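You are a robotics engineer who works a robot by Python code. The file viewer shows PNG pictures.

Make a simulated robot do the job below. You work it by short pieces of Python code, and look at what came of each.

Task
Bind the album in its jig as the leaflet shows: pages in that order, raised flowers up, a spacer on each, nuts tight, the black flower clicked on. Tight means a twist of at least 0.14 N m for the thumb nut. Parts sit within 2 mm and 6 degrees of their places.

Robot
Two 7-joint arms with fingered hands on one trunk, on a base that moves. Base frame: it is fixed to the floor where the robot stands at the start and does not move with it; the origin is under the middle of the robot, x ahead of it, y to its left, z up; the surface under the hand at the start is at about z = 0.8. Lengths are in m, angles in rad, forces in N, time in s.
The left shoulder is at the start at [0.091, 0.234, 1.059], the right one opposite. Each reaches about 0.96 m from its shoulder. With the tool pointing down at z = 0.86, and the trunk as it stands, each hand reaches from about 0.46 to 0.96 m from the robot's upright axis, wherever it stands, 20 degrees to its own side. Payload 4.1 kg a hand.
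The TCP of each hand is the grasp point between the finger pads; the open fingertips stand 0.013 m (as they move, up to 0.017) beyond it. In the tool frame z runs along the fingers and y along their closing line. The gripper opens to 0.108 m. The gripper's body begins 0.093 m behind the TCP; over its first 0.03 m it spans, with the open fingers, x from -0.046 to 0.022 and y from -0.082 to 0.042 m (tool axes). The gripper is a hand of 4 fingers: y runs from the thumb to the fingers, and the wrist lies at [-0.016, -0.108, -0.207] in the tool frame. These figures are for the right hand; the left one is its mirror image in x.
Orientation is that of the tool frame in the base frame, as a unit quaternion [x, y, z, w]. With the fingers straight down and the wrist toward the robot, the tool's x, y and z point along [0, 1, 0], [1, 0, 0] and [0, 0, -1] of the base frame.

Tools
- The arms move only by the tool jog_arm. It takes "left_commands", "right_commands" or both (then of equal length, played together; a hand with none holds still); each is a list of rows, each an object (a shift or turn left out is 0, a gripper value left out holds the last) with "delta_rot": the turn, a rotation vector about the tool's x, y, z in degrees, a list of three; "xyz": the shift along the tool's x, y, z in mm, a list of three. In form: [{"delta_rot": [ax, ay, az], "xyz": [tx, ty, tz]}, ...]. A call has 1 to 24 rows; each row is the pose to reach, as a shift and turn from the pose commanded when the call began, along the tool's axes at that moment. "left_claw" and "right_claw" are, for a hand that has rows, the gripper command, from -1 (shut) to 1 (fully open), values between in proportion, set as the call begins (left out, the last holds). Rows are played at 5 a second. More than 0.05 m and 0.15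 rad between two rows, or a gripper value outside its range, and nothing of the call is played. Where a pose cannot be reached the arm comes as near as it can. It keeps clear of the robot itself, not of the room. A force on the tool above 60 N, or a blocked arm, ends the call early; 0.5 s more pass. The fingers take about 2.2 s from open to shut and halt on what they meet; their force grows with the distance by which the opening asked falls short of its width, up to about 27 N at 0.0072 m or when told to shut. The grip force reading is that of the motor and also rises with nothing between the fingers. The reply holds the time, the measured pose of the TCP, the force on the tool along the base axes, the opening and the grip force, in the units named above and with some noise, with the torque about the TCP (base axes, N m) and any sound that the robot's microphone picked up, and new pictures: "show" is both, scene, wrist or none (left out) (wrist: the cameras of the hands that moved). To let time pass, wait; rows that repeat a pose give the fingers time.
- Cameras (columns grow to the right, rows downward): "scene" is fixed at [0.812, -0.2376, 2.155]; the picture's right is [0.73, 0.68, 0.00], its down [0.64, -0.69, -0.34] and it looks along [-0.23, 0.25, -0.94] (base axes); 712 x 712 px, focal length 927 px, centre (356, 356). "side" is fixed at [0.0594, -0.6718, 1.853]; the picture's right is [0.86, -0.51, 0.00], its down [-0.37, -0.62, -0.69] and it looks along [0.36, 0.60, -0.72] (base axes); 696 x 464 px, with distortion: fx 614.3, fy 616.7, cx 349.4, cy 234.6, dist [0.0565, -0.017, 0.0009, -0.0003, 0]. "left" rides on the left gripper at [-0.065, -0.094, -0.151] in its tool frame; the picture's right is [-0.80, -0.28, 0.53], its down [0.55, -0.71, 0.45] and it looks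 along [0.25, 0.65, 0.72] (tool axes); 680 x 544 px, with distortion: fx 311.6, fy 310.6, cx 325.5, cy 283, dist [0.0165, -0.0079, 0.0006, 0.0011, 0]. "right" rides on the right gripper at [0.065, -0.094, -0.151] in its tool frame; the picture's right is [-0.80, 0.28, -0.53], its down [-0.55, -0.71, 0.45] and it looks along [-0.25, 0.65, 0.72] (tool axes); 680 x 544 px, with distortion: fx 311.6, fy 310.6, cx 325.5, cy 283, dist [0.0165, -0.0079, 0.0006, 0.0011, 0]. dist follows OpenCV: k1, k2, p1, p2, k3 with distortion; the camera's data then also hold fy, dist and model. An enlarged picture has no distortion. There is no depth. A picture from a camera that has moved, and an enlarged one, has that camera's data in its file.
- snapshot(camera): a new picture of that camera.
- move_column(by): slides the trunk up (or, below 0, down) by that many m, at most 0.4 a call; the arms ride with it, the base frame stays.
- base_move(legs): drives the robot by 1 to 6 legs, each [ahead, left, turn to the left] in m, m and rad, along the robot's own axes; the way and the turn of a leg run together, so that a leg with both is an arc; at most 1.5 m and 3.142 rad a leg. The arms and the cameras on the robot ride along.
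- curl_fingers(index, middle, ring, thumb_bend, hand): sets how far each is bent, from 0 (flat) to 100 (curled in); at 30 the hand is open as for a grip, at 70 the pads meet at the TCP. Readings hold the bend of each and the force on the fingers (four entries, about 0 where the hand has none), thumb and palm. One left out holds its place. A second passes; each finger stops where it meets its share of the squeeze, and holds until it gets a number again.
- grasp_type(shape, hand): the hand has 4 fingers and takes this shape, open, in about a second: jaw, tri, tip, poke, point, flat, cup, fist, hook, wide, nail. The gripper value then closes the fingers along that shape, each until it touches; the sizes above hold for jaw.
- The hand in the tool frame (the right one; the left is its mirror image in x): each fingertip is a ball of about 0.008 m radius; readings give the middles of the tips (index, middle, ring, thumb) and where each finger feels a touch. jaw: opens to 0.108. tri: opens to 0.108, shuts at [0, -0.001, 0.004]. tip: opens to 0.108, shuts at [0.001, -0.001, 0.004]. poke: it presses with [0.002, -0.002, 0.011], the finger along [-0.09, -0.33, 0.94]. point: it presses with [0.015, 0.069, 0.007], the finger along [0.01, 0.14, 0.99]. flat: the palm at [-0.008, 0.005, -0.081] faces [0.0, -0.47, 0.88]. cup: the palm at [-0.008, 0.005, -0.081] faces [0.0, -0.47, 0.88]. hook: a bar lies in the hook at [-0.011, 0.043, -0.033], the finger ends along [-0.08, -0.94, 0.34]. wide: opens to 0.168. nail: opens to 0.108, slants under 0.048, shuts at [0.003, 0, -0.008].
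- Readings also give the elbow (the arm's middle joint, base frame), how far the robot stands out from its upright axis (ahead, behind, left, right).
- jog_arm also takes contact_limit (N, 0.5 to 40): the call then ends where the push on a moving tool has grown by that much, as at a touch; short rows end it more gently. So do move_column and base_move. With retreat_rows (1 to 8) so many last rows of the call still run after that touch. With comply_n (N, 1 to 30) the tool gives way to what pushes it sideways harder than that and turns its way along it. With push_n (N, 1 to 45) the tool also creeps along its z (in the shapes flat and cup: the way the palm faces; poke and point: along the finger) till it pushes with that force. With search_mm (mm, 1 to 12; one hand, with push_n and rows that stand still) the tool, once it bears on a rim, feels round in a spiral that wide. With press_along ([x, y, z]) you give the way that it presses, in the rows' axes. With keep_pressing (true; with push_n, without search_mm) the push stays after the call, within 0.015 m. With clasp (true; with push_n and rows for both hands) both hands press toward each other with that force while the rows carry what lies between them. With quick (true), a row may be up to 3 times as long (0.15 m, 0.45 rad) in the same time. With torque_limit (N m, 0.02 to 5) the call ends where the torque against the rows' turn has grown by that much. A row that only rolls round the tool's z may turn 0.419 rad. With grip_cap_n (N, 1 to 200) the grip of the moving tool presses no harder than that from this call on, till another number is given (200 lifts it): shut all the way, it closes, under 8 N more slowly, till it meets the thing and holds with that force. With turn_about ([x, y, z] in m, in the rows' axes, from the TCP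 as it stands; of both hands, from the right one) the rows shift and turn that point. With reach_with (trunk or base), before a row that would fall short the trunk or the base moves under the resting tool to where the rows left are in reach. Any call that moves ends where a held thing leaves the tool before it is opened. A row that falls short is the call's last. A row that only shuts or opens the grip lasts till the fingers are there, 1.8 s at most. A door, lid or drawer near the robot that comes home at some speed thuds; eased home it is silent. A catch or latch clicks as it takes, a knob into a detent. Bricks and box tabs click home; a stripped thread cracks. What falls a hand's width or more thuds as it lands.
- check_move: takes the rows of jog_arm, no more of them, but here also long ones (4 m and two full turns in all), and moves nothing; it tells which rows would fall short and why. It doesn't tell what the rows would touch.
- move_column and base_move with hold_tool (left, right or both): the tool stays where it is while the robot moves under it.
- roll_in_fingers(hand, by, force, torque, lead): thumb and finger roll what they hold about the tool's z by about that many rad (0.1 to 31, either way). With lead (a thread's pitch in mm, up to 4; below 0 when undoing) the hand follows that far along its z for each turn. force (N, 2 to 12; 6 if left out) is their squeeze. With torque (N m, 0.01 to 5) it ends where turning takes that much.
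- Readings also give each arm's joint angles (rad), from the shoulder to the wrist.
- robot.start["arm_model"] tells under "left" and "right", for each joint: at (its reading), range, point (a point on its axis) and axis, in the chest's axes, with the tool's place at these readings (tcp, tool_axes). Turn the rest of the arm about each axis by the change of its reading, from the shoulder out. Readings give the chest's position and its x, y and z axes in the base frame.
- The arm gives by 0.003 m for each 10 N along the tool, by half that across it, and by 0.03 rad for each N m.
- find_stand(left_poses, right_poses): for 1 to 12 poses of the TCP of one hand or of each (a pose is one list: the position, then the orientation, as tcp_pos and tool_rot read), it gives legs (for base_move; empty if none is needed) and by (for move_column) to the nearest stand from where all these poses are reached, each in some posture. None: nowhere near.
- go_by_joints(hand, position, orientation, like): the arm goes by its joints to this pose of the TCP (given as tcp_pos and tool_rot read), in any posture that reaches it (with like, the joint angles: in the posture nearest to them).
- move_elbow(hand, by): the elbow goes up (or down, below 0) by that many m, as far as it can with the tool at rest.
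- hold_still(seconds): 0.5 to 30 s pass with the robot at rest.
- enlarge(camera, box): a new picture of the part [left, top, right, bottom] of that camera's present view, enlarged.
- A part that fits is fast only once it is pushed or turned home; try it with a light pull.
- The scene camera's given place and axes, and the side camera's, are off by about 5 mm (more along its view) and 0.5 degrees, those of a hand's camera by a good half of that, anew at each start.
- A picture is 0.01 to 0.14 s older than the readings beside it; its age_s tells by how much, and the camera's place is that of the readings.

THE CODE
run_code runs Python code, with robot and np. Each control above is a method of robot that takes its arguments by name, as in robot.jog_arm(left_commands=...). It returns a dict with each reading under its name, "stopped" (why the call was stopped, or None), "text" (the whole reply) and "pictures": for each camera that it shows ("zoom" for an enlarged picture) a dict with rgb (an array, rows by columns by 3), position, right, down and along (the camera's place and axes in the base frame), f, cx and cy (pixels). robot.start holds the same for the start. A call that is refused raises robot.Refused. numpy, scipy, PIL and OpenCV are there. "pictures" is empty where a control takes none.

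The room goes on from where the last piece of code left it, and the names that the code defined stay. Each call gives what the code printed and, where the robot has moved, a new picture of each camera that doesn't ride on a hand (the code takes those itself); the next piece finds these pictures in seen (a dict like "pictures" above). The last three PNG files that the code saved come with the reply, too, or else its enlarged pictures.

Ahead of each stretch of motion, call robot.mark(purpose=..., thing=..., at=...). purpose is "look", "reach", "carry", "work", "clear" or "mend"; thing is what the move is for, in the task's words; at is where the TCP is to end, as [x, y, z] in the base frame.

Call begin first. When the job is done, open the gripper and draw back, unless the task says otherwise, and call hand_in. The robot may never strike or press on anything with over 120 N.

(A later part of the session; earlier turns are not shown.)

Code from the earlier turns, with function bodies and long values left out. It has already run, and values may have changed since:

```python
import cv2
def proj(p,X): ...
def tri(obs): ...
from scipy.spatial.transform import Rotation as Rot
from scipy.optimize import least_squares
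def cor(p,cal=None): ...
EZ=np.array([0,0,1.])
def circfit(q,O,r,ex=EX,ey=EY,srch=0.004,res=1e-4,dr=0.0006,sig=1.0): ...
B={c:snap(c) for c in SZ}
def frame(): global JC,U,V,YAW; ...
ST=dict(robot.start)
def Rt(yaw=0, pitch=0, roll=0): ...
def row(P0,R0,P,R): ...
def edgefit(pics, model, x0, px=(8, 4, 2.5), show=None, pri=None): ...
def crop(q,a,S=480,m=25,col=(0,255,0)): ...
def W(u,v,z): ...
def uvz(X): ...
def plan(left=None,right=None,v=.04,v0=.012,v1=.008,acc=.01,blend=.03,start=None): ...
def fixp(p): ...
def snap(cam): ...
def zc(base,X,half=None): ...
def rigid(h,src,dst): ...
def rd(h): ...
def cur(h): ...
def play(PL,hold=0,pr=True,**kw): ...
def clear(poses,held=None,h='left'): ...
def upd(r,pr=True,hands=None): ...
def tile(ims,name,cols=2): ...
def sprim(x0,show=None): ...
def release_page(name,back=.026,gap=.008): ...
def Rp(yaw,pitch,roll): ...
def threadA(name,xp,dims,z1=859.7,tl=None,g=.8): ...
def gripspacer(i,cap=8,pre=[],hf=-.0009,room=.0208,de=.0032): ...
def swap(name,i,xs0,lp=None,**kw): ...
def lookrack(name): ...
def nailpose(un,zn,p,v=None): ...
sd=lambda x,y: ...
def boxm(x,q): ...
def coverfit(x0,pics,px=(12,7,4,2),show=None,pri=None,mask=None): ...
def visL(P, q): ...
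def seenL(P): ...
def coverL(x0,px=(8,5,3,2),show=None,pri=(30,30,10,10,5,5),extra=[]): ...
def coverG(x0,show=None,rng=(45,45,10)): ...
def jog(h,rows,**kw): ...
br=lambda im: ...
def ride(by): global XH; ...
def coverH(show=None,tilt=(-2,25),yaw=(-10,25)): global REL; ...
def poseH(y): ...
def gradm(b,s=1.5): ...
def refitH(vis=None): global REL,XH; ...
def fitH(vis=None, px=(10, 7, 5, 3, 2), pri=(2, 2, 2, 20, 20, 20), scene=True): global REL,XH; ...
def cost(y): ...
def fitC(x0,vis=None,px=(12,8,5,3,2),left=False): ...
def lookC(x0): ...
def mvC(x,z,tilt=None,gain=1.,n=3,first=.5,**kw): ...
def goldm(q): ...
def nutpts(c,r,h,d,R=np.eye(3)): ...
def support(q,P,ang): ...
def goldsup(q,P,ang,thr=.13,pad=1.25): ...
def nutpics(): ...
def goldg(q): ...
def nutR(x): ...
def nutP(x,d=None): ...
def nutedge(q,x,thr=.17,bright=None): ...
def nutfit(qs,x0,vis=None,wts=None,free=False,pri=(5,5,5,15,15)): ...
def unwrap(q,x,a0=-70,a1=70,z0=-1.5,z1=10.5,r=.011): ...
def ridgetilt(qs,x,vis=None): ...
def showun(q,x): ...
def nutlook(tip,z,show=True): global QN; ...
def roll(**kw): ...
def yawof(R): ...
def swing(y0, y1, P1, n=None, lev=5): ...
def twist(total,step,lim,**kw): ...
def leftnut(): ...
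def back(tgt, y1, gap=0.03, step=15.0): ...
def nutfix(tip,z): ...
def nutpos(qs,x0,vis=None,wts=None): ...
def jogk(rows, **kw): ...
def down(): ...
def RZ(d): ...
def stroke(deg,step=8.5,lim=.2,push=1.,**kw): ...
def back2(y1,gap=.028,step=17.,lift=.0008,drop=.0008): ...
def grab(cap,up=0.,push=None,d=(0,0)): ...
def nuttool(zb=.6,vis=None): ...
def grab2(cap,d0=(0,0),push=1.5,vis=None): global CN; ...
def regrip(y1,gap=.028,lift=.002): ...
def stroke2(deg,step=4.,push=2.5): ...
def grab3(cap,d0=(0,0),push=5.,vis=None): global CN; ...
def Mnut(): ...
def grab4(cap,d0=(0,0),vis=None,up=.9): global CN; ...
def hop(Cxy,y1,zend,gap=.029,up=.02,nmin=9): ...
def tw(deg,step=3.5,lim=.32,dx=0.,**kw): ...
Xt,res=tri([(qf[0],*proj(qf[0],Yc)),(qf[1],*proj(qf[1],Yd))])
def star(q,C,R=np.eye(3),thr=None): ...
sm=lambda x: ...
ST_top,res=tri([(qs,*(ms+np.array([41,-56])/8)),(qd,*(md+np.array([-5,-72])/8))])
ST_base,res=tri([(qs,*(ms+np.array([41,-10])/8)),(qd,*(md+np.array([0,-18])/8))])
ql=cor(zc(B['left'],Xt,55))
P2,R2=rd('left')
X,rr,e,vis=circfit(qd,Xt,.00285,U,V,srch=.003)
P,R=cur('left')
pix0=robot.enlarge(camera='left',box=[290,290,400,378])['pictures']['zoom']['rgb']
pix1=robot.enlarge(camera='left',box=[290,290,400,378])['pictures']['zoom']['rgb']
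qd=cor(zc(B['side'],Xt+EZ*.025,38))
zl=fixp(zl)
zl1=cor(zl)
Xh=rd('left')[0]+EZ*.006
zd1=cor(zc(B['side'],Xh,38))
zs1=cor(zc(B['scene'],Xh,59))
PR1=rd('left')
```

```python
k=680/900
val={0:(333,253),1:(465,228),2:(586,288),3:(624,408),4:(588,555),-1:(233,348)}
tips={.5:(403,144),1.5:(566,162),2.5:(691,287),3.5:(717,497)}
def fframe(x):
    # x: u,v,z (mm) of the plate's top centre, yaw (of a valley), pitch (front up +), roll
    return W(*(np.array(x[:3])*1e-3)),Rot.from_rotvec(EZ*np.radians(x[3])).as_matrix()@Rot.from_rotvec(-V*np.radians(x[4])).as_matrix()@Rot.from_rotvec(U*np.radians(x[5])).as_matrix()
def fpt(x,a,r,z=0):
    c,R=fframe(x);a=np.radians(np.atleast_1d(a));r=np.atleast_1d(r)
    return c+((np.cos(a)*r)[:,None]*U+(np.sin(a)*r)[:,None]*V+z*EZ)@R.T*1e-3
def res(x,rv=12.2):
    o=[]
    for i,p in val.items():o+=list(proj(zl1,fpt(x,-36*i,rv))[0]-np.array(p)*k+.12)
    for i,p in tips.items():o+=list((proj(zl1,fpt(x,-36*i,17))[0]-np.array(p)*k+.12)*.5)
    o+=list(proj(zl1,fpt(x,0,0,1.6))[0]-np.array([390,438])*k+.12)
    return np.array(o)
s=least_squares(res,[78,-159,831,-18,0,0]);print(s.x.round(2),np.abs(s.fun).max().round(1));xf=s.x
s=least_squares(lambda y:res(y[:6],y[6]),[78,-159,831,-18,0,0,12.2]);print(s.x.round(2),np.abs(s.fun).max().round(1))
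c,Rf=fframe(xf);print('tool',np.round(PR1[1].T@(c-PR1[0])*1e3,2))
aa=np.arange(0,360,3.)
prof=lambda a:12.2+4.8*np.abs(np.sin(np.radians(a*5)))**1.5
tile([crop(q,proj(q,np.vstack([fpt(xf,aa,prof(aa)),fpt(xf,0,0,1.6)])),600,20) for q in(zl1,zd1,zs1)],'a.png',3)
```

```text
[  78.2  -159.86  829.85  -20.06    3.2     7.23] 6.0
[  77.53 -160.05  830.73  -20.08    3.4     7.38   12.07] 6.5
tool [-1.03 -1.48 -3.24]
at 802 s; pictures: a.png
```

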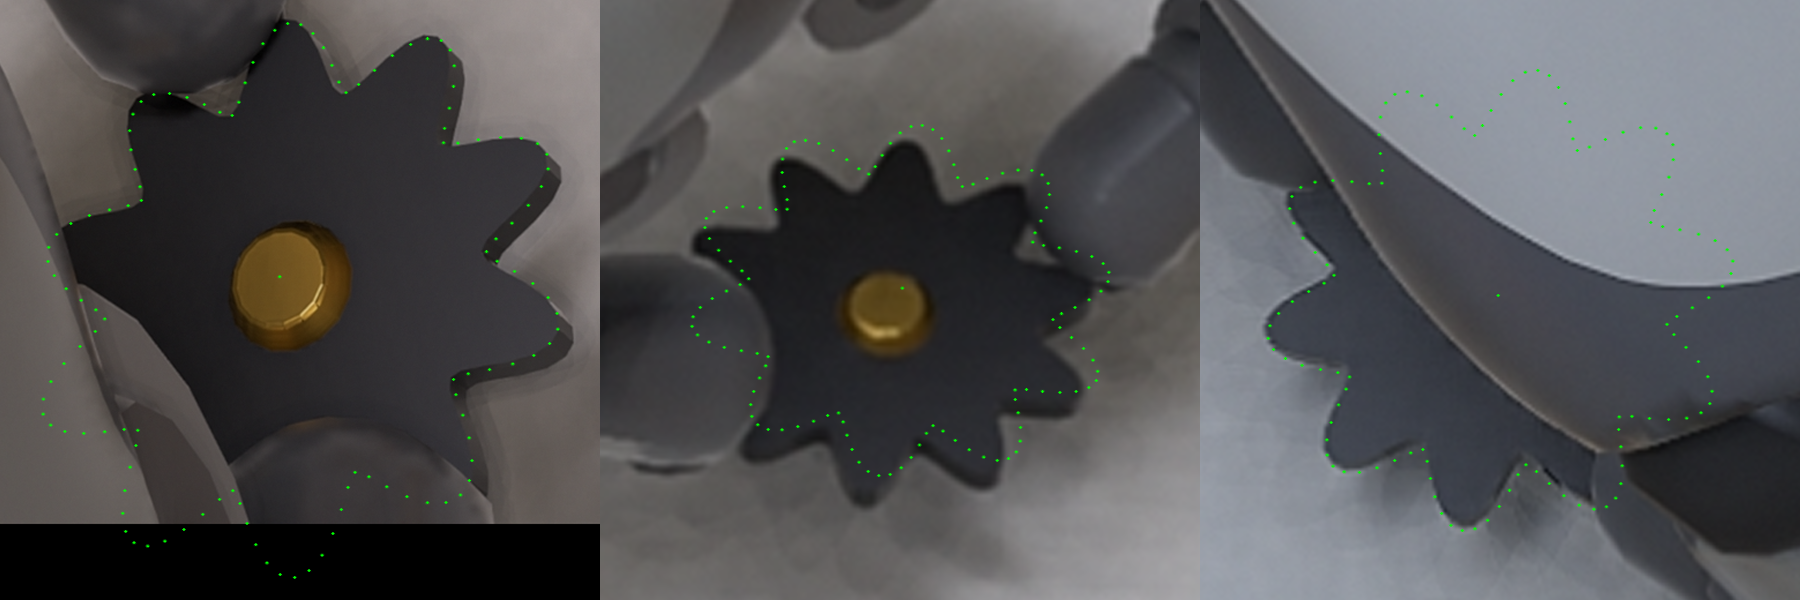

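```python
r=robot.snapshot(camera='left');print({k:v for k,v in r.items() if k not in('pictures','text')})
import time
a=robot.enlarge(camera='left',box=[295,305,375,369])['pictures']['zoom']['rgb']
r=upd(robot.hold_still(seconds=.8),True,['left']);print(ST.get('left_touch'),ST['left_fingertips'])
b=robot.enlarge(camera='left',box=[295,305,375,369])['pictures']['zoom']['rgb']
d=np.dstack([zl1['rgb'].mean(2),b.mean(2),b.mean(2)]).astype('uint8')
tile([b,d],'a.png',2)
```

```text
{'stopped': None, 'taken': ''}
t 803.1 stopped: None {'left_mean force': [0.18, -0.04, -0.14]}
  left [  80.  -159.4  826.4] ypr [-18.8   1.6   0. ] F [ 0.5 -1.2  0.1] gap 0.0258 grip 4.6 [2.9, 0.0, 0.0, 0.0, 5.7] q [ 1.51  0.51 -1.8   1.59  0.75 -0.92  1.66]
[[-0.0016, 0.0146, -0.0039], None, None, [0.0013, -0.0166, -0.0015]] [[-0.0024, 0.0182, -0.0083], [0.0089, -0.0039, -0.0605], [0.0263, -0.0046, -0.068], [-0.0007, -0.0226, -0.0098]]
at 803 s; pictures: scene, side, a.png
```

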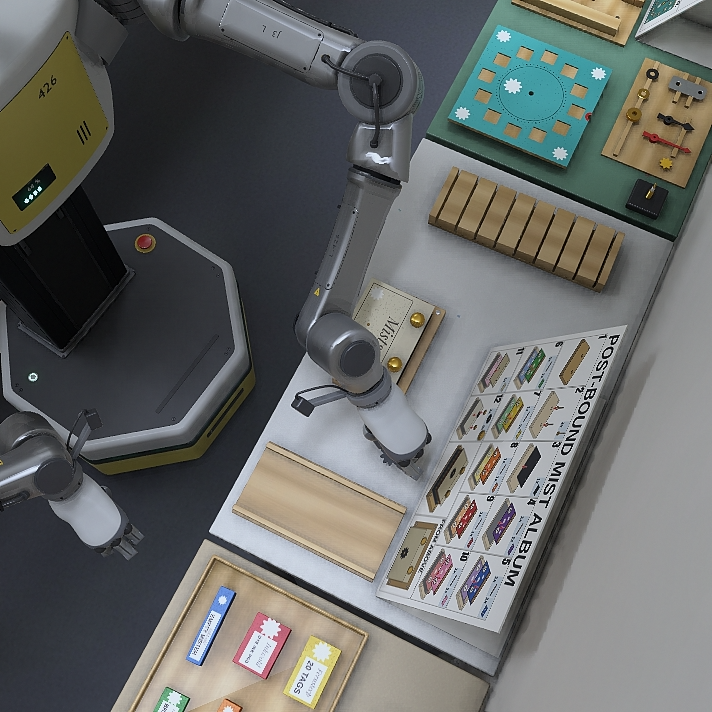

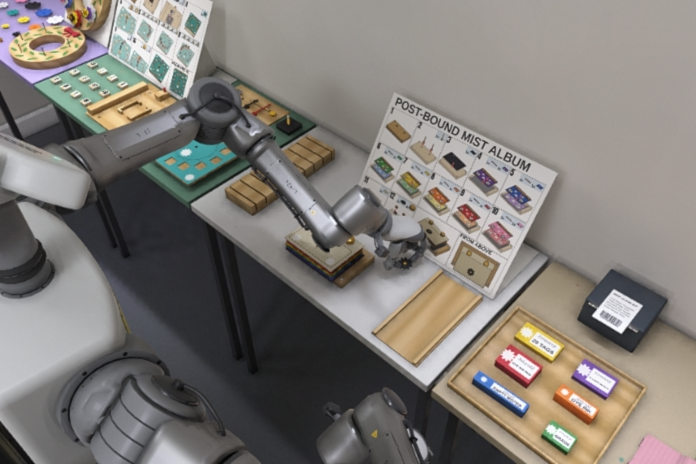

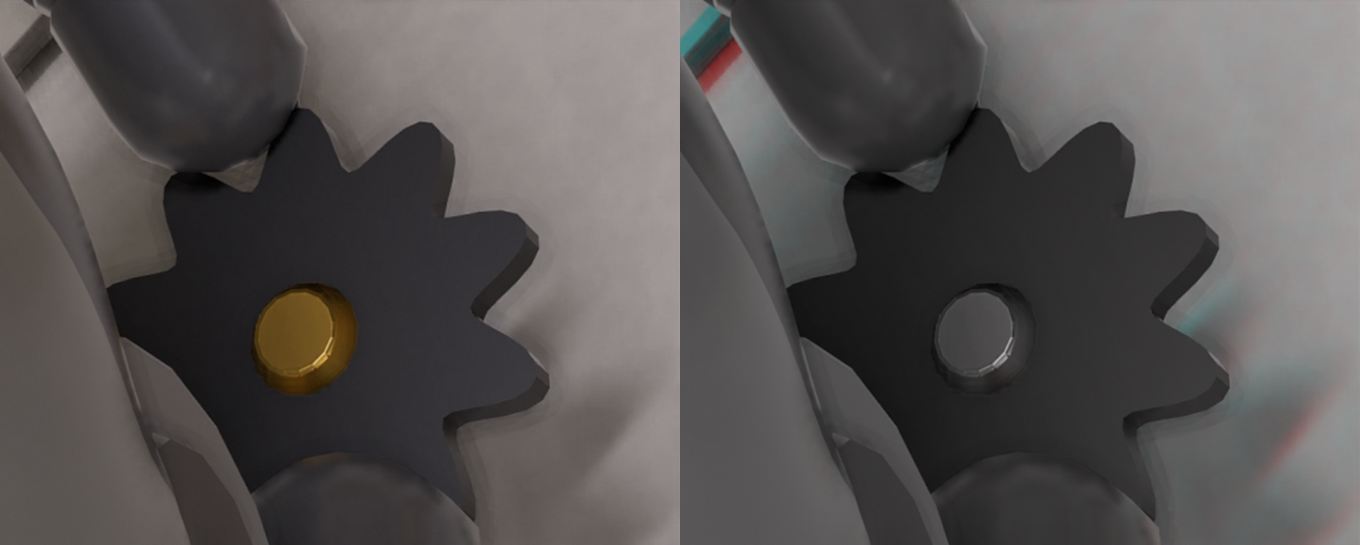

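```python
B['left']=snap('left');B['scene']=snap('scene');B['side']=snap('side')
def zleft():
    z=robot.enlarge(camera='left',box=[295,305,375,369])['pictures']['zoom'];z['cam']='left';return cor(fixp(z))
zl1=zleft();PR1=rd('left')
prof=lambda a:12.2+4.8*np.abs(np.sin(np.radians(a*5)))**1.35
def fmodel(x,q):
    aa=q['aa'];P=fpt(x,aa,prof(aa));T=fpt(x,aa+.2,prof(aa+.2))-P
    if q.get('brass') is not None:
        b=q['brass'];Pb=fpt(x,b,2.85+0*b,1.6);Tb=fpt(x,b+.2,2.85+0*b,1.6)-Pb;P=np.vstack([P,Pb]);T=np.vstack([T,Tb])
    return P,T/np.linalg.norm(T,axis=1)[:,None]
zl1['aa']=np.r_[np.arange(-150,-19,1.5),np.arange(22,52,1.5)];zl1['aa']=zl1['aa'][np.abs(np.sin(np.radians(zl1['aa']*5)))>.2];zl1['brass']=np.arange(-20,130,10.)
s=least_squares(res,xf);xf=s.x
vis=[];xl,e=edgefit([zl1],fmodel,xf,px=(6,4,3),show=vis);print('left',xl.round(2),e)
c,Rf=fframe(xl);FT=(PR1[1].T@(c-PR1[0]),PR1[1].T@Rf);print('tool',np.round(FT[0]*1e3,2))
zd1=cor(zc(B['side'],c,38));zs1=cor(zc(B['scene'],c,59))
X,rr,e,v_=circfit(zd1,fpt(xl,0,0,1.6)[0],.00285,Rf@U,Rf@V,srch=.003);print('side brass',np.round(uvz(X)*1e3,2),'model',np.round(uvz(fpt(xl,0,0,1.6)[0])*1e3,2),rr)
vis+=[crop(q,proj(q,np.vstack([fpt(xl,aa,prof(aa)),fpt(xl,0,0,1.6)])),480,20) for q in(zd1,zs1)]
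tile(vis,'a.png',3)
```

```text
left [  77.37 -159.89  830.55  -20.49    2.28    5.52] 0.9262010236118783
tool [-1.32 -2.23 -4.26]
side brass [  76.73 -159.93  832.11] model [  77.26 -160.01  832.15] 0.003015605307830706
at 803 s; pictures: a.png
```

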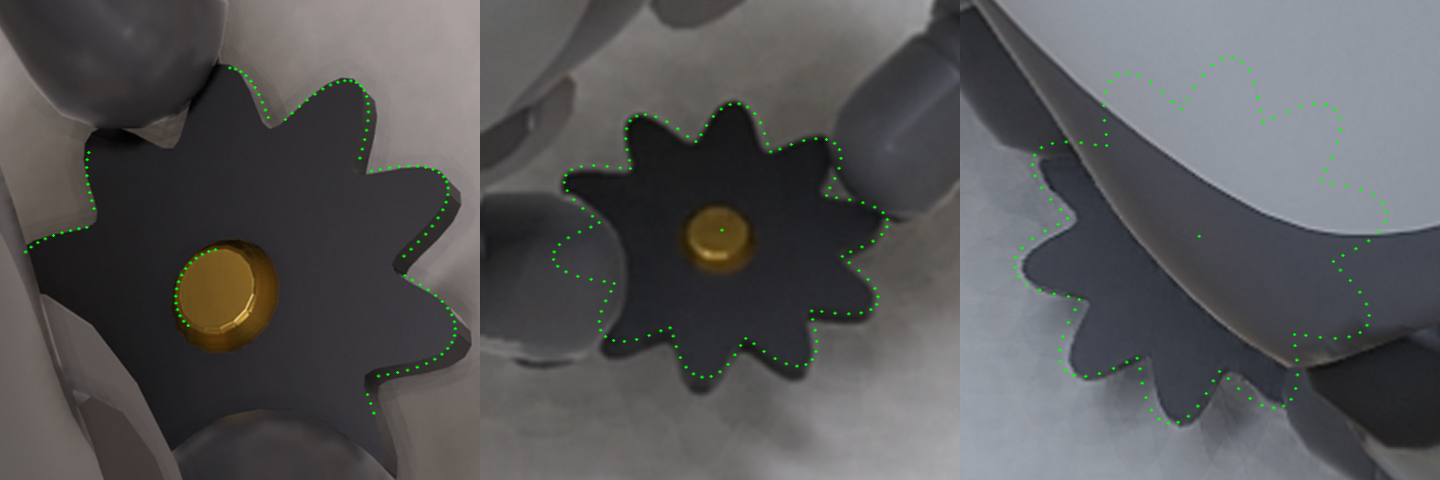

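```python
xl2=np.array([77.4,-160.0,830.1,-20.3,2.8,6.4])
src=fframe(xl2);FT=(PR1[1].T@(src[0]-PR1[0]),PR1[1].T@src[1])
print(np.round(uvz(cur('left')[0])*1e3,1))
xt=np.array([-38.1,1.0,874.5,0,-1.5,0])
Ph,Rh=rigid('left',src,fframe(xt));P,R=cur('left')
from scipy.spatial.transform import Slerp
sl=Slerp([0,1],Rot.from_matrix([R,Rh]));Rm=lambda f:sl(f).as_matrix()
wp=[(W(.074,-.152,.872),Rm(.15)),(W(.02,-.085,.892),Rm(.55)),(Ph+EZ*.018+(-V*.008+U*.005),Rm(.97)),(Ph,Rh)]
PL=plan(left=wp,v=.018,v0=.005,v1=.003,acc=.004,blend=.03)
print(len(PL['left']));print(clear(PL['left']))
for P_,R_ in PL['left']: print(np.round(uvz(P_)*1e3,1),round(float(yawof(R_)),1))
c=robot.check_move(left_commands=[row(*cur('left'),*p) for p in PL['left'][:24]]);print(c['text'])
e=Rot.from_matrix(Rt().T@Rh).as_euler('ZYX',degrees=True);print(np.round([-e[0],-e[2],e[1]],1))
```

```text
[  79.6 -158.7  826.4]
17
{'table': (0.011, 0)}
[  79.  -158.   831.3] -18.3
[  77.9 -156.7  840.1] -17.8
[  76.2 -154.7  852.8] -16.9
[  70.7 -147.9  867.1] -15.4
[  61.1 -136.   876.2] -13.7
[  50.2 -122.5  880.8] -12.0
[  39.3 -108.9  884.9] -10.4
[ 28.4 -95.1 888.3] -8.8
[ 17.8 -80.7 890.4] -7.1
[  7.7 -65.9 891. ] -5.5
[ -2.2 -50.9 890.5] -3.9
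[-11.9 -35.9 889.9] -2.3
[-21.7 -20.9 888.8] -0.7
[-29.6  -8.7 885.7] 0.5
[-34.3  -1.4 879.4] 1.2
[-36.    1.3 873.2] 1.4
[-36.7   2.5 870.5] 1.5
every row is in reach
left fingertips at the last pose, as now bent (base frame): [[0.493, 0.173, 0.878], [0.468, 0.183, 0.93], [0.462, 0.2, 0.935], [0.453, 0.162, 0.88]]
[ 1.8 -2.9 -6.2]
at 803 s; pictures: scene, side
```

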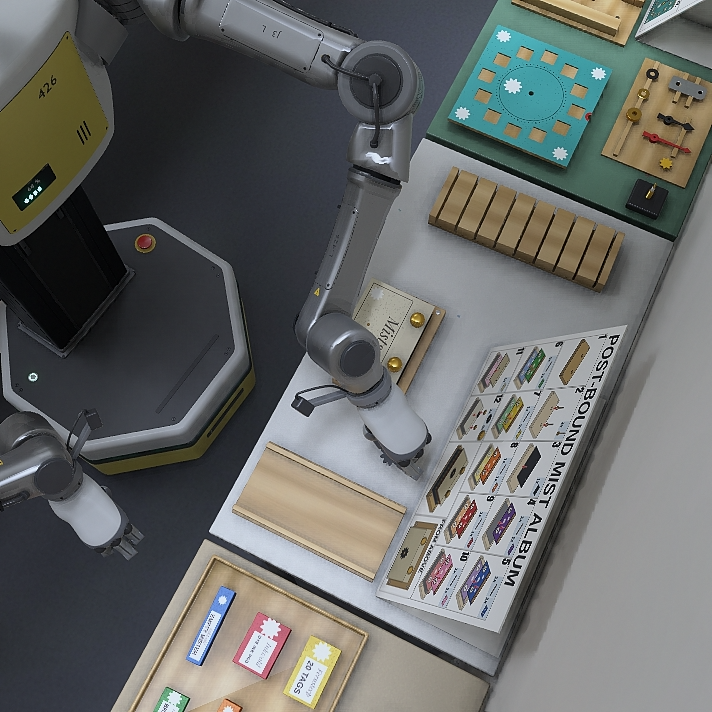

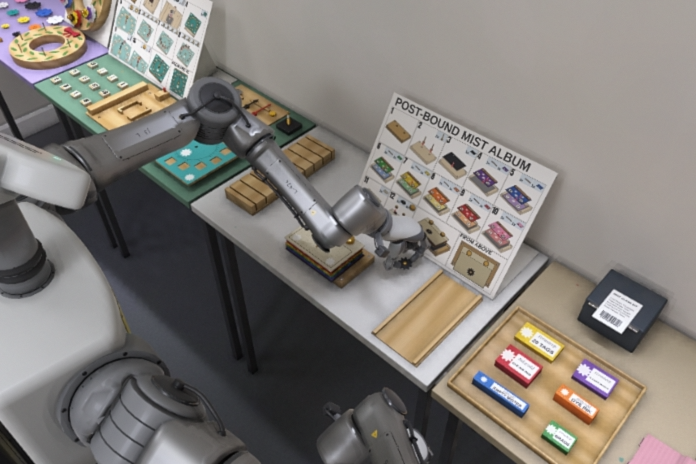

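```python
r=play(PL,hold=1);print(ST.get('left_touch'),ST['left_fingertips'])
B['left']=snap('left');B['scene']=snap('scene');B['side']=snap('side')
zl2=zleft();PR2=rd('left');c=fframe(xt)[0]
zd2=cor(zc(B['side'],c,38));zs2=cor(zc(B['scene'],c,59))
vis=[cv2.resize(np.dstack([zl1['rgb'].mean(2),zl2['rgb'].mean(2),zl2['rgb'].mean(2)]).astype('uint8'),(750,600))]
vis+=[crop(q,proj(q,np.vstack([fpt(xt,aa,prof(aa)),fpt(xt,0,0,1.6),ST_top,ST_base])),700,40) for q in(zd2,zs2)]
tile(vis+[B['left']['rgb']],'a.png',2)
```

```text
t 807.2 stopped: None {}
  left [-35.8   3.2 870.2] ypr [ 1.4 -2.9 -6.3] F [-0.1  0.   0.2] gap 0.0233 grip 4.1 [4.8, 0.0, 0.0, 0.0, 8.0] q [ 1.47  0.96 -1.78  2.26  0.66 -1.23  2.08]
[[0.0027, 0.0153, -0.0001], None, None, [0.0008, -0.0172, -0.0017]] [[-0.0019, 0.0178, -0.0077], [0.0089, -0.0039, -0.0605], [0.0263, -0.0046, -0.068], [0.0006, -0.0203, -0.0094]]
at 807 s; pictures: scene, side, a.png
```

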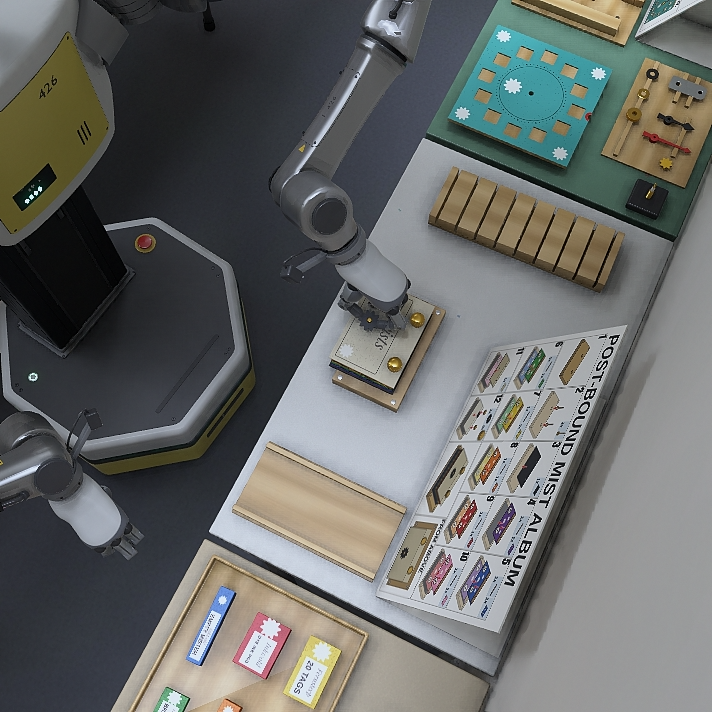

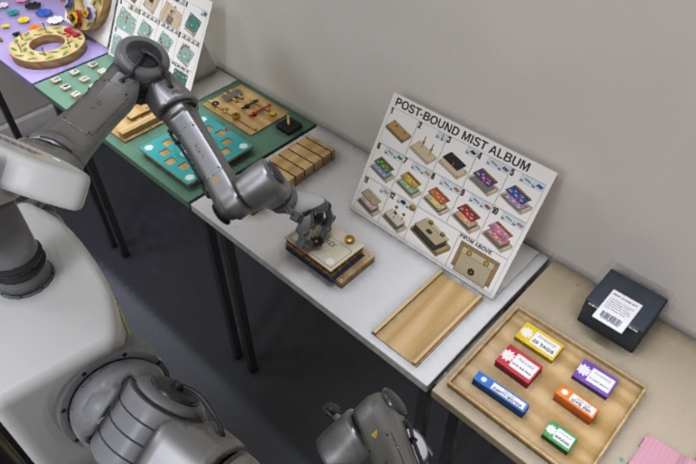

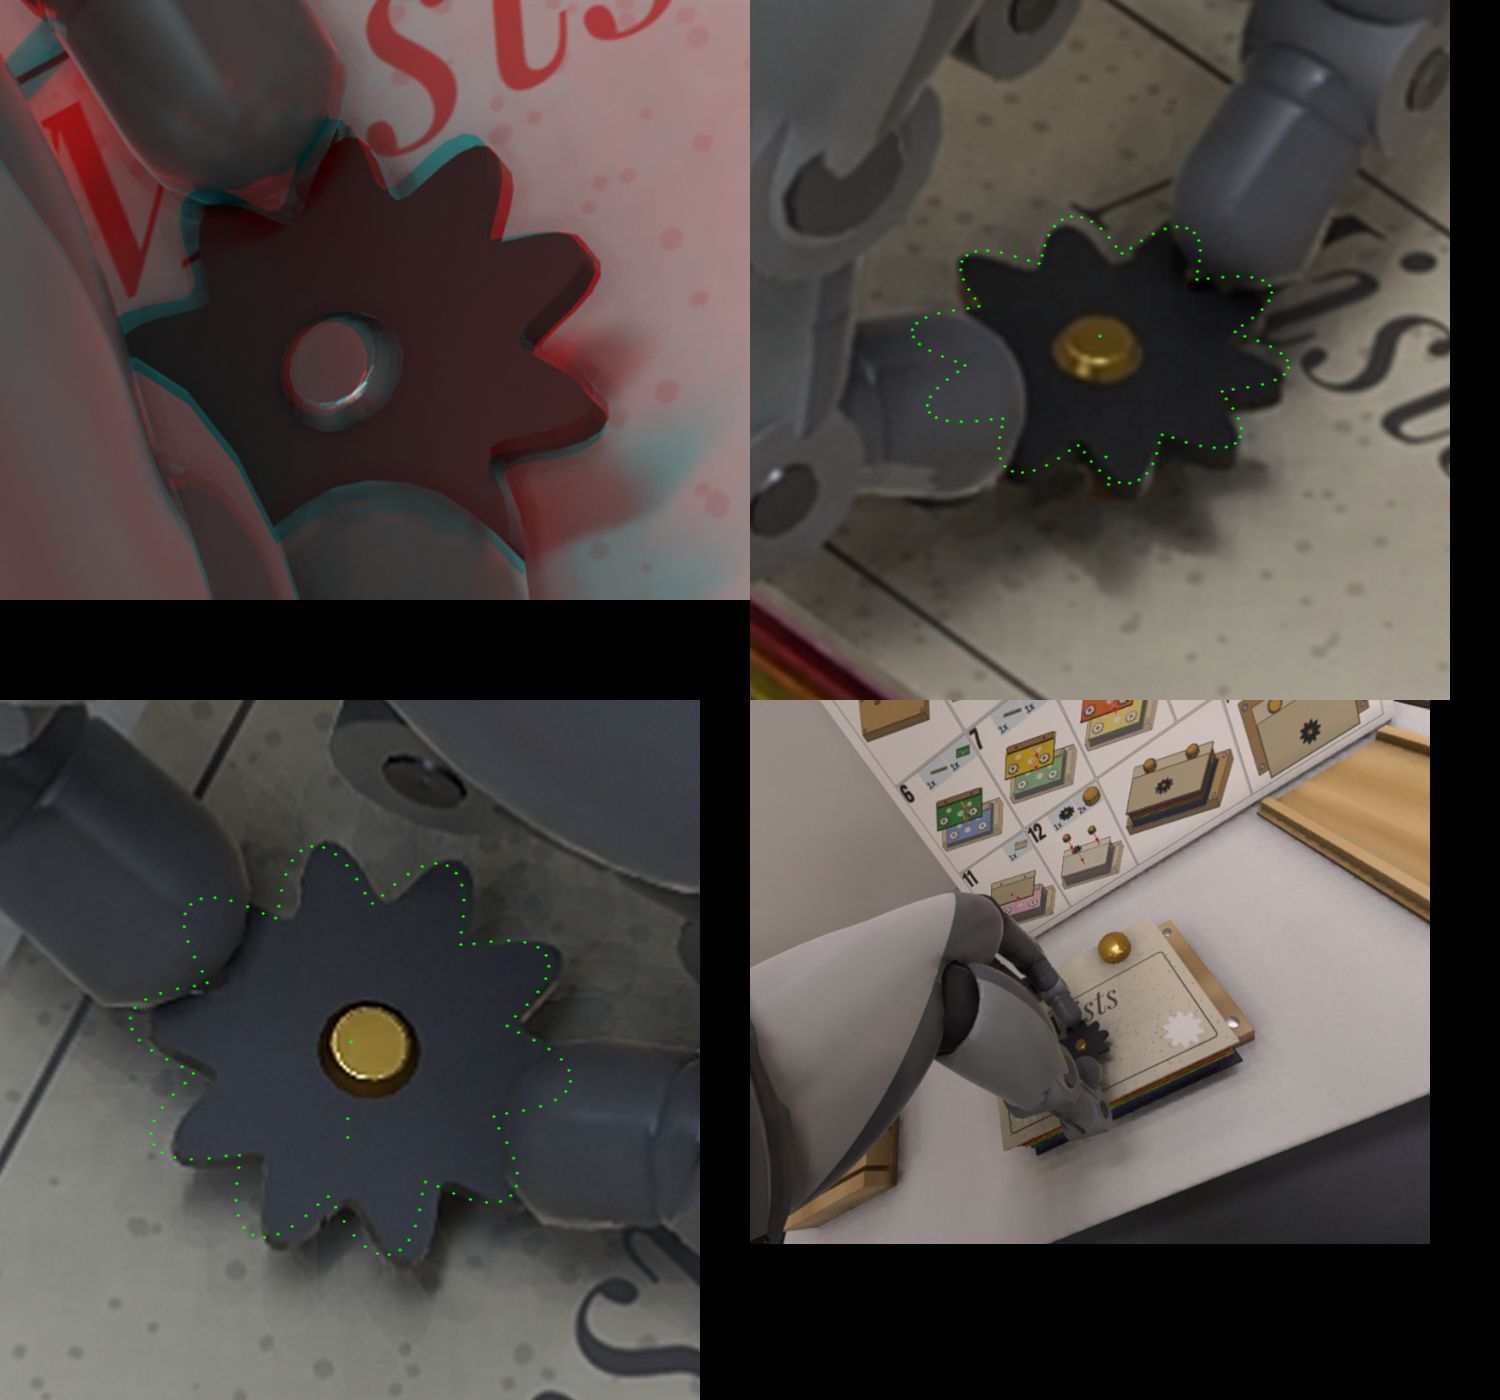

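```python
def fitF(x0,vis=None,useleft=True):
    B['left']=snap('left');B['scene']=snap('scene');B['side']=snap('side')
    c,Rf=fframe(x0);qd=cor(zc(B['side'],c,38));qs=cor(zc(B['scene'],c,59));ql=zleft()
    Xb=fpt(x0,0,0,1.6)[0];obs=[]
    for q in(qd,qs):
        X,rr,e,v_=circfit(q,Xb,.00285,Rf@U,Rf@V,srch=.003);obs.append((q,*proj(q,X)))
        if vis is not None:vis.append(cv2.resize(v_,(480,480)))
    Xb,rs=tri(obs);print('  brass top',np.round(uvz(Xb)*1e3,2),np.round(np.array(rs)*1e3,2))
    x=np.array(x0,float);x[:3]=uvz(Xb-Rf@EZ*.0016)*1e3
    ok=lambda a:a[np.abs(np.sin(np.radians(a*5)))>.2]
    qs['aa']=ok(np.r_[np.arange(25,150,2.),np.arange(205,335,2.)]);qs['brass']=np.arange(0,360,15.)
    qd['aa']=ok(np.r_[np.arange(25,135,2.),np.arange(-70,-25,2.)]);qd['brass']=np.arange(-60,130,15.)
    x,e=edgefit([qs,qd],fmodel,x,px=(4,3,2),show=vis);print('  flower',x.round(2),round(e,2))
    if useleft:
        ql['aa']=zl1['aa'];ql['brass']=zl1['brass'];PR=rd('left')
        c,Rf=PR[0]+PR[1]@FT[0],PR[1]@FT[1];x1=x.copy();x1[:3]=uvz(c)*1e3
        x1,e=edgefit([ql],fmodel,x1,px=(16,12,8,6,4,3),show=vis);print('  left cam',x1.round(2),round(e,2))
    return x
vis=[];xh=fitF(xt,vis);tile(vis,'a.png',3)
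```

```text
brass top [-37.11   2.33 873.91] [0.01 0.01]
  flower [-37.22   2.28 871.81   1.96  -6.27   3.14] 0.64
  left cam [-40.32   1.   878.14   2.21  -5.97   3.2 ] 1.34
at 807 s; pictures: a.png
```

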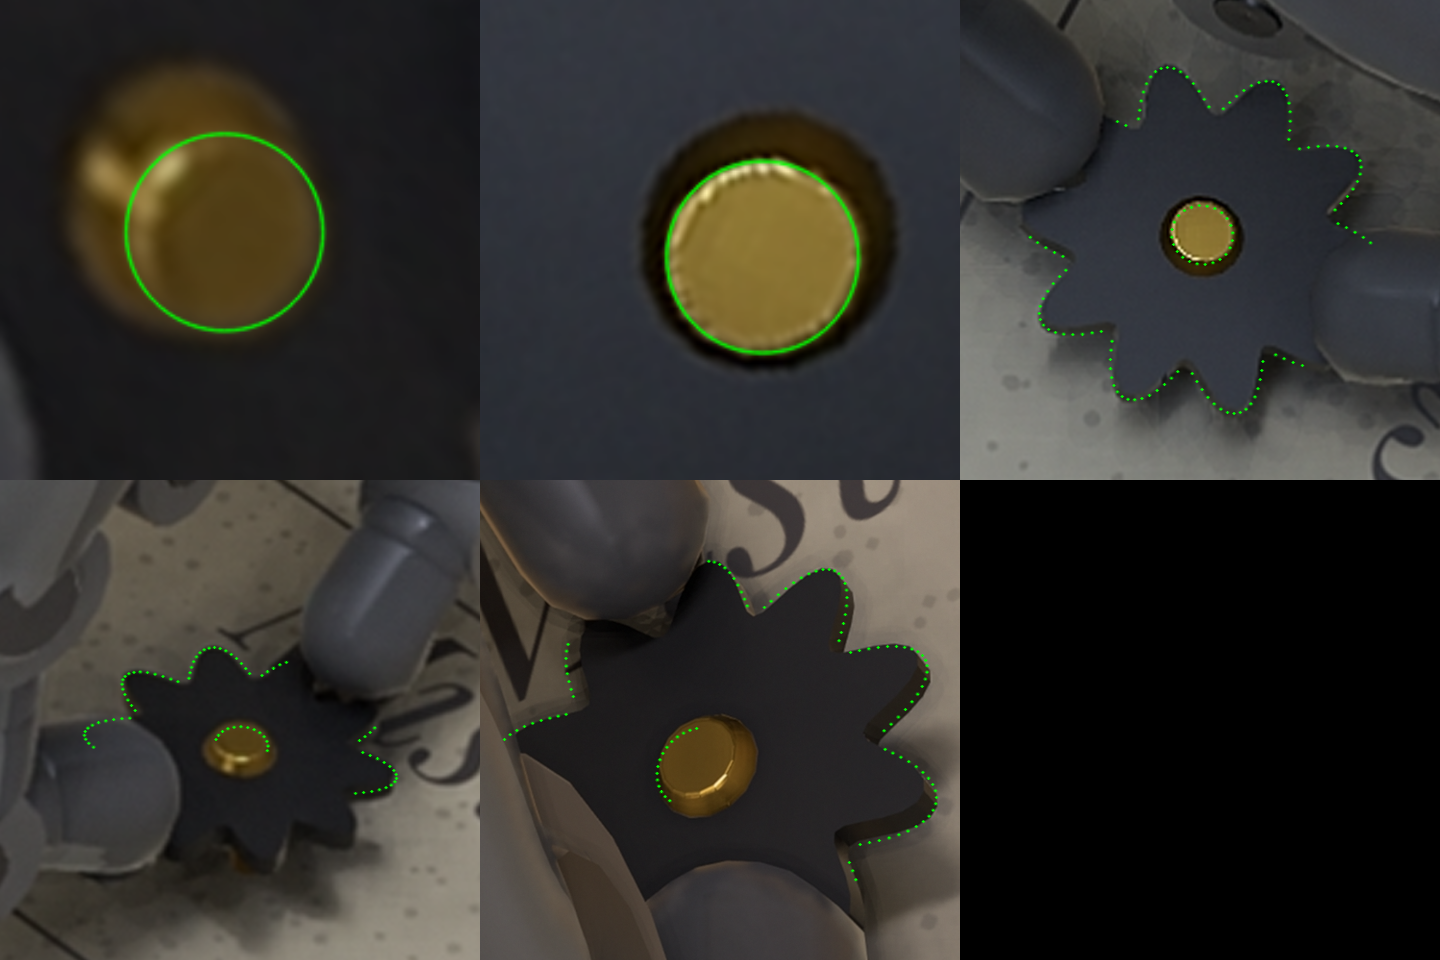

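```python
xh[2]=872.0
xt2=np.array([-37.9,1.0,869.6,0,-1.5,0])
Ph,Rh=rigid('left',fframe(xh),fframe(xt2));P,R=cur('left');sl=Slerp([0,1],Rot.from_matrix([R,Rh]))
rows=[(P+(Ph-P)*f,sl(f).as_matrix()) for f in(.35,.75,1,1)]
r=play({'left':rows});print(ST.get('left_touch'),ST['left_fingertips'])
vis=[];xh=fitF(xt2,vis,False);tile(vis+[zleft()['rgb']],'a.png',3)
```

```text
t 808.5 stopped: None {}
  left [-36.5   2.4 867.2] ypr [-0.6  2.2 -9.4] F [-0.5  0.4  0. ] gap 0.0228 grip 5.1 [4.2, 0.1, 0.0, 0.1, 8.6] q [ 1.42  0.99 -1.8   2.28  0.48 -1.22  2.14]
[[0.0027, 0.0149, 0.0001], None, None, [0.002, -0.0171, -0.0024]] [[-0.0019, 0.0178, -0.0077], [0.0089, -0.0039, -0.0605], [0.0263, -0.0046, -0.068], [0.0006, -0.0203, -0.0094]]
  brass top [-38.43   1.48 871.58] [0.01 0.01]
  flower [-38.32   1.16 869.75   0.27  -3.09   0.69] 0.55
at 809 s; pictures: scene, side, a.png
```

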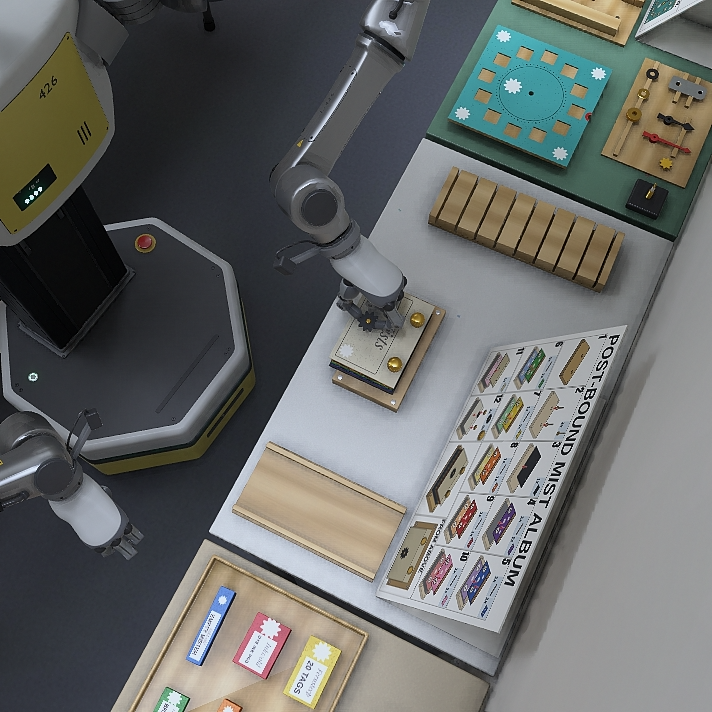

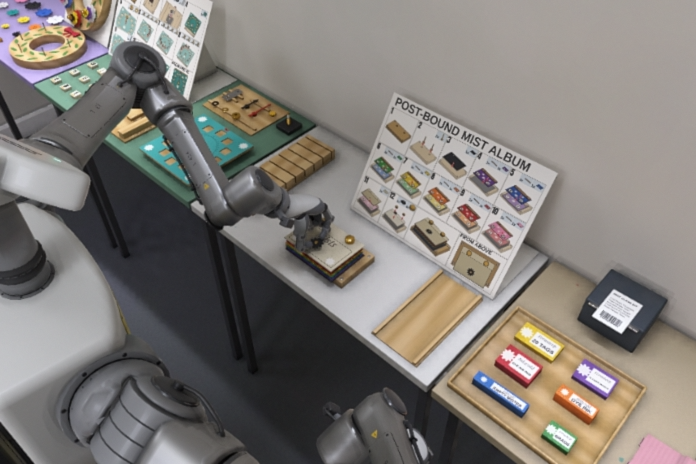

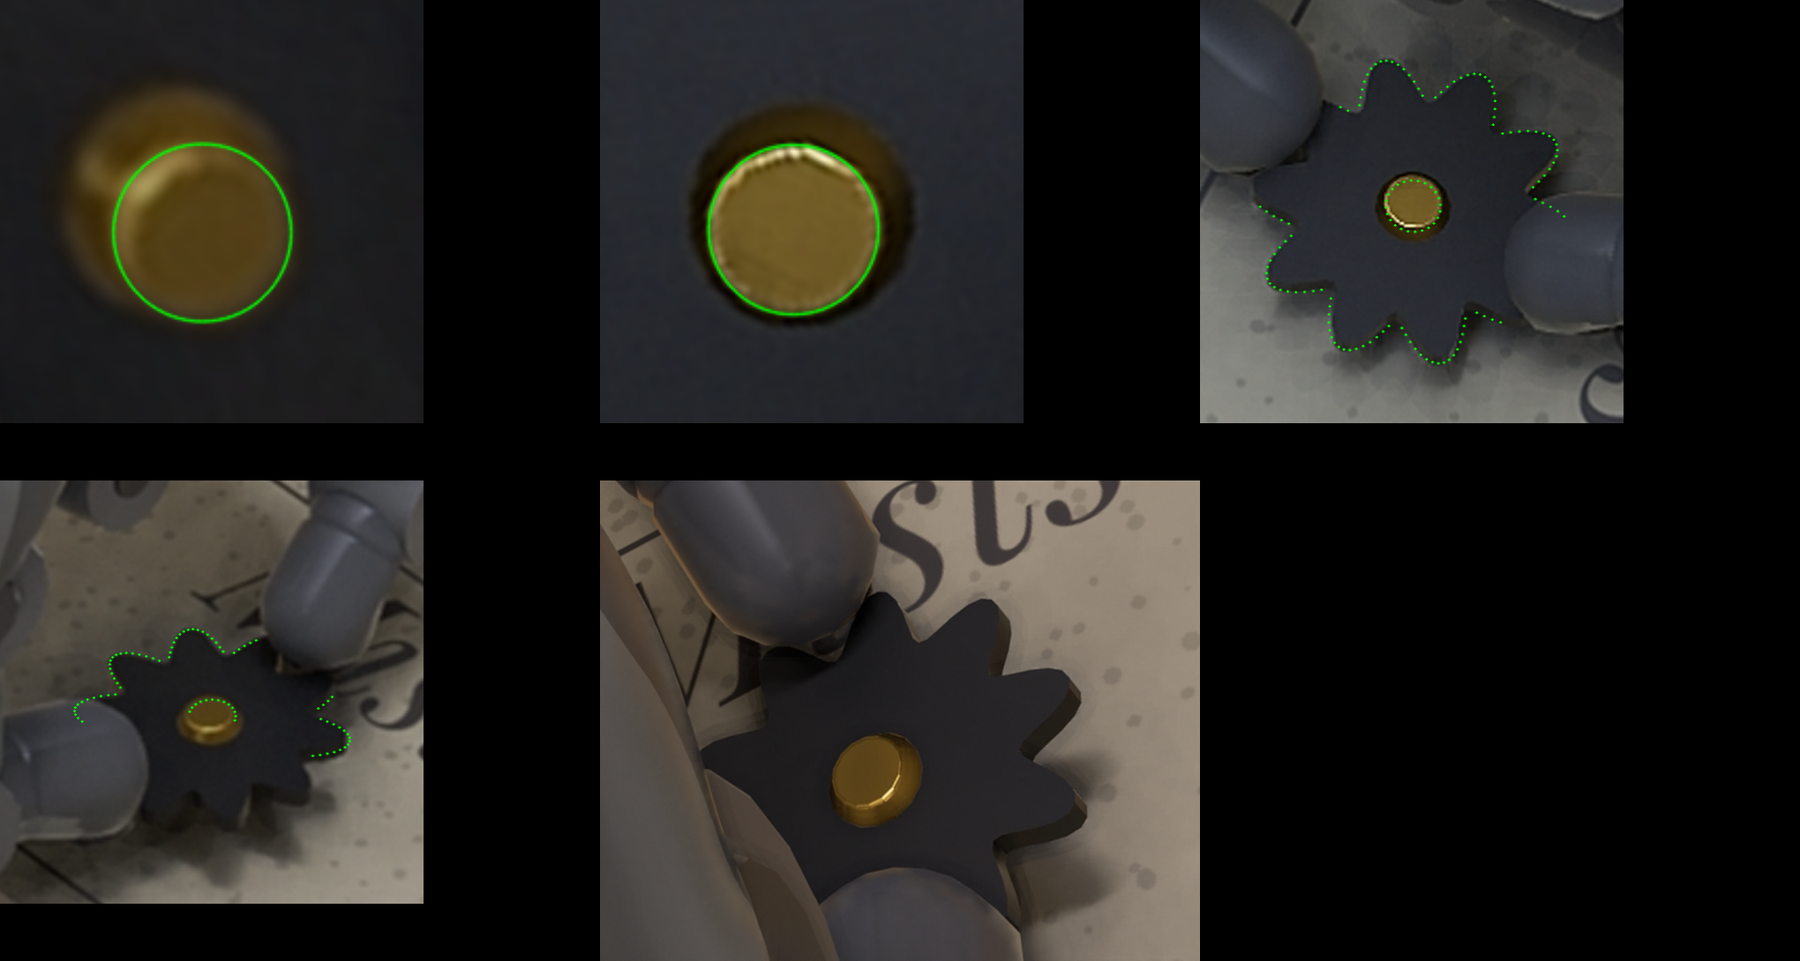

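```python
robot.mark(purpose='work',thing='black flower',at=[float(x) for x in W(-.037,.002,.862)])
x0=xh.copy();x0[1]=1.25
P,R=cur('left')
rows=[]
for z in(869.0,867.8,866.6,865.4,864.4,863.6):
    rows.append(rigid('left',fframe(x0),fframe([-37.85,1.0,z,0.1,-2,0.3])))
r=jogk(rows,contact_limit=3);print(ST['left_fingertips'])
x1=xt2.copy();x1[2]=866
vis=[];xh=fitF(x1,vis,False);tile(vis+[zleft()['rgb']],'a.png',3)
```

```text
t 810.6 stopped: stopped in row 6 (left hand): the force on the tool changed by as much as was asked; the commanded pose now lies on the row's line, as far along as the tool got {'heard': 'snap', 'stopped in row 6 (left hand)': "the force on the tool changed by as much as was asked; the commanded pose now lies on the row's line, as far along as the tool got"}
  left [-35.8   1.1 863.4] ypr [-0.7  3.  -9.6] F [-1.6 -0.5  0.7] gap 0.0224 grip 5.1 [3.7, 0.1, 0.0, 0.1, 12.0] q [ 1.4   0.98 -1.8   2.28  0.45 -1.23  2.15]
  touch [[0.0036, 0.0148, -0.0002], None, None, [-0.0008, -0.0163, -0.0015]] M [0.0, 0.06, 0.01] snap
[[-0.0019, 0.0178, -0.0077], [0.0089, -0.0039, -0.0605], [0.0263, -0.0046, -0.068], [0.0006, -0.0203, -0.0094]]
  brass top [-37.84   0.88 866.35] [0.01 0.01]
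  flower [-37.68   0.66 864.4    0.53  -2.73   1.64] 0.56
at 811 s; pictures: scene, side, a.png
```

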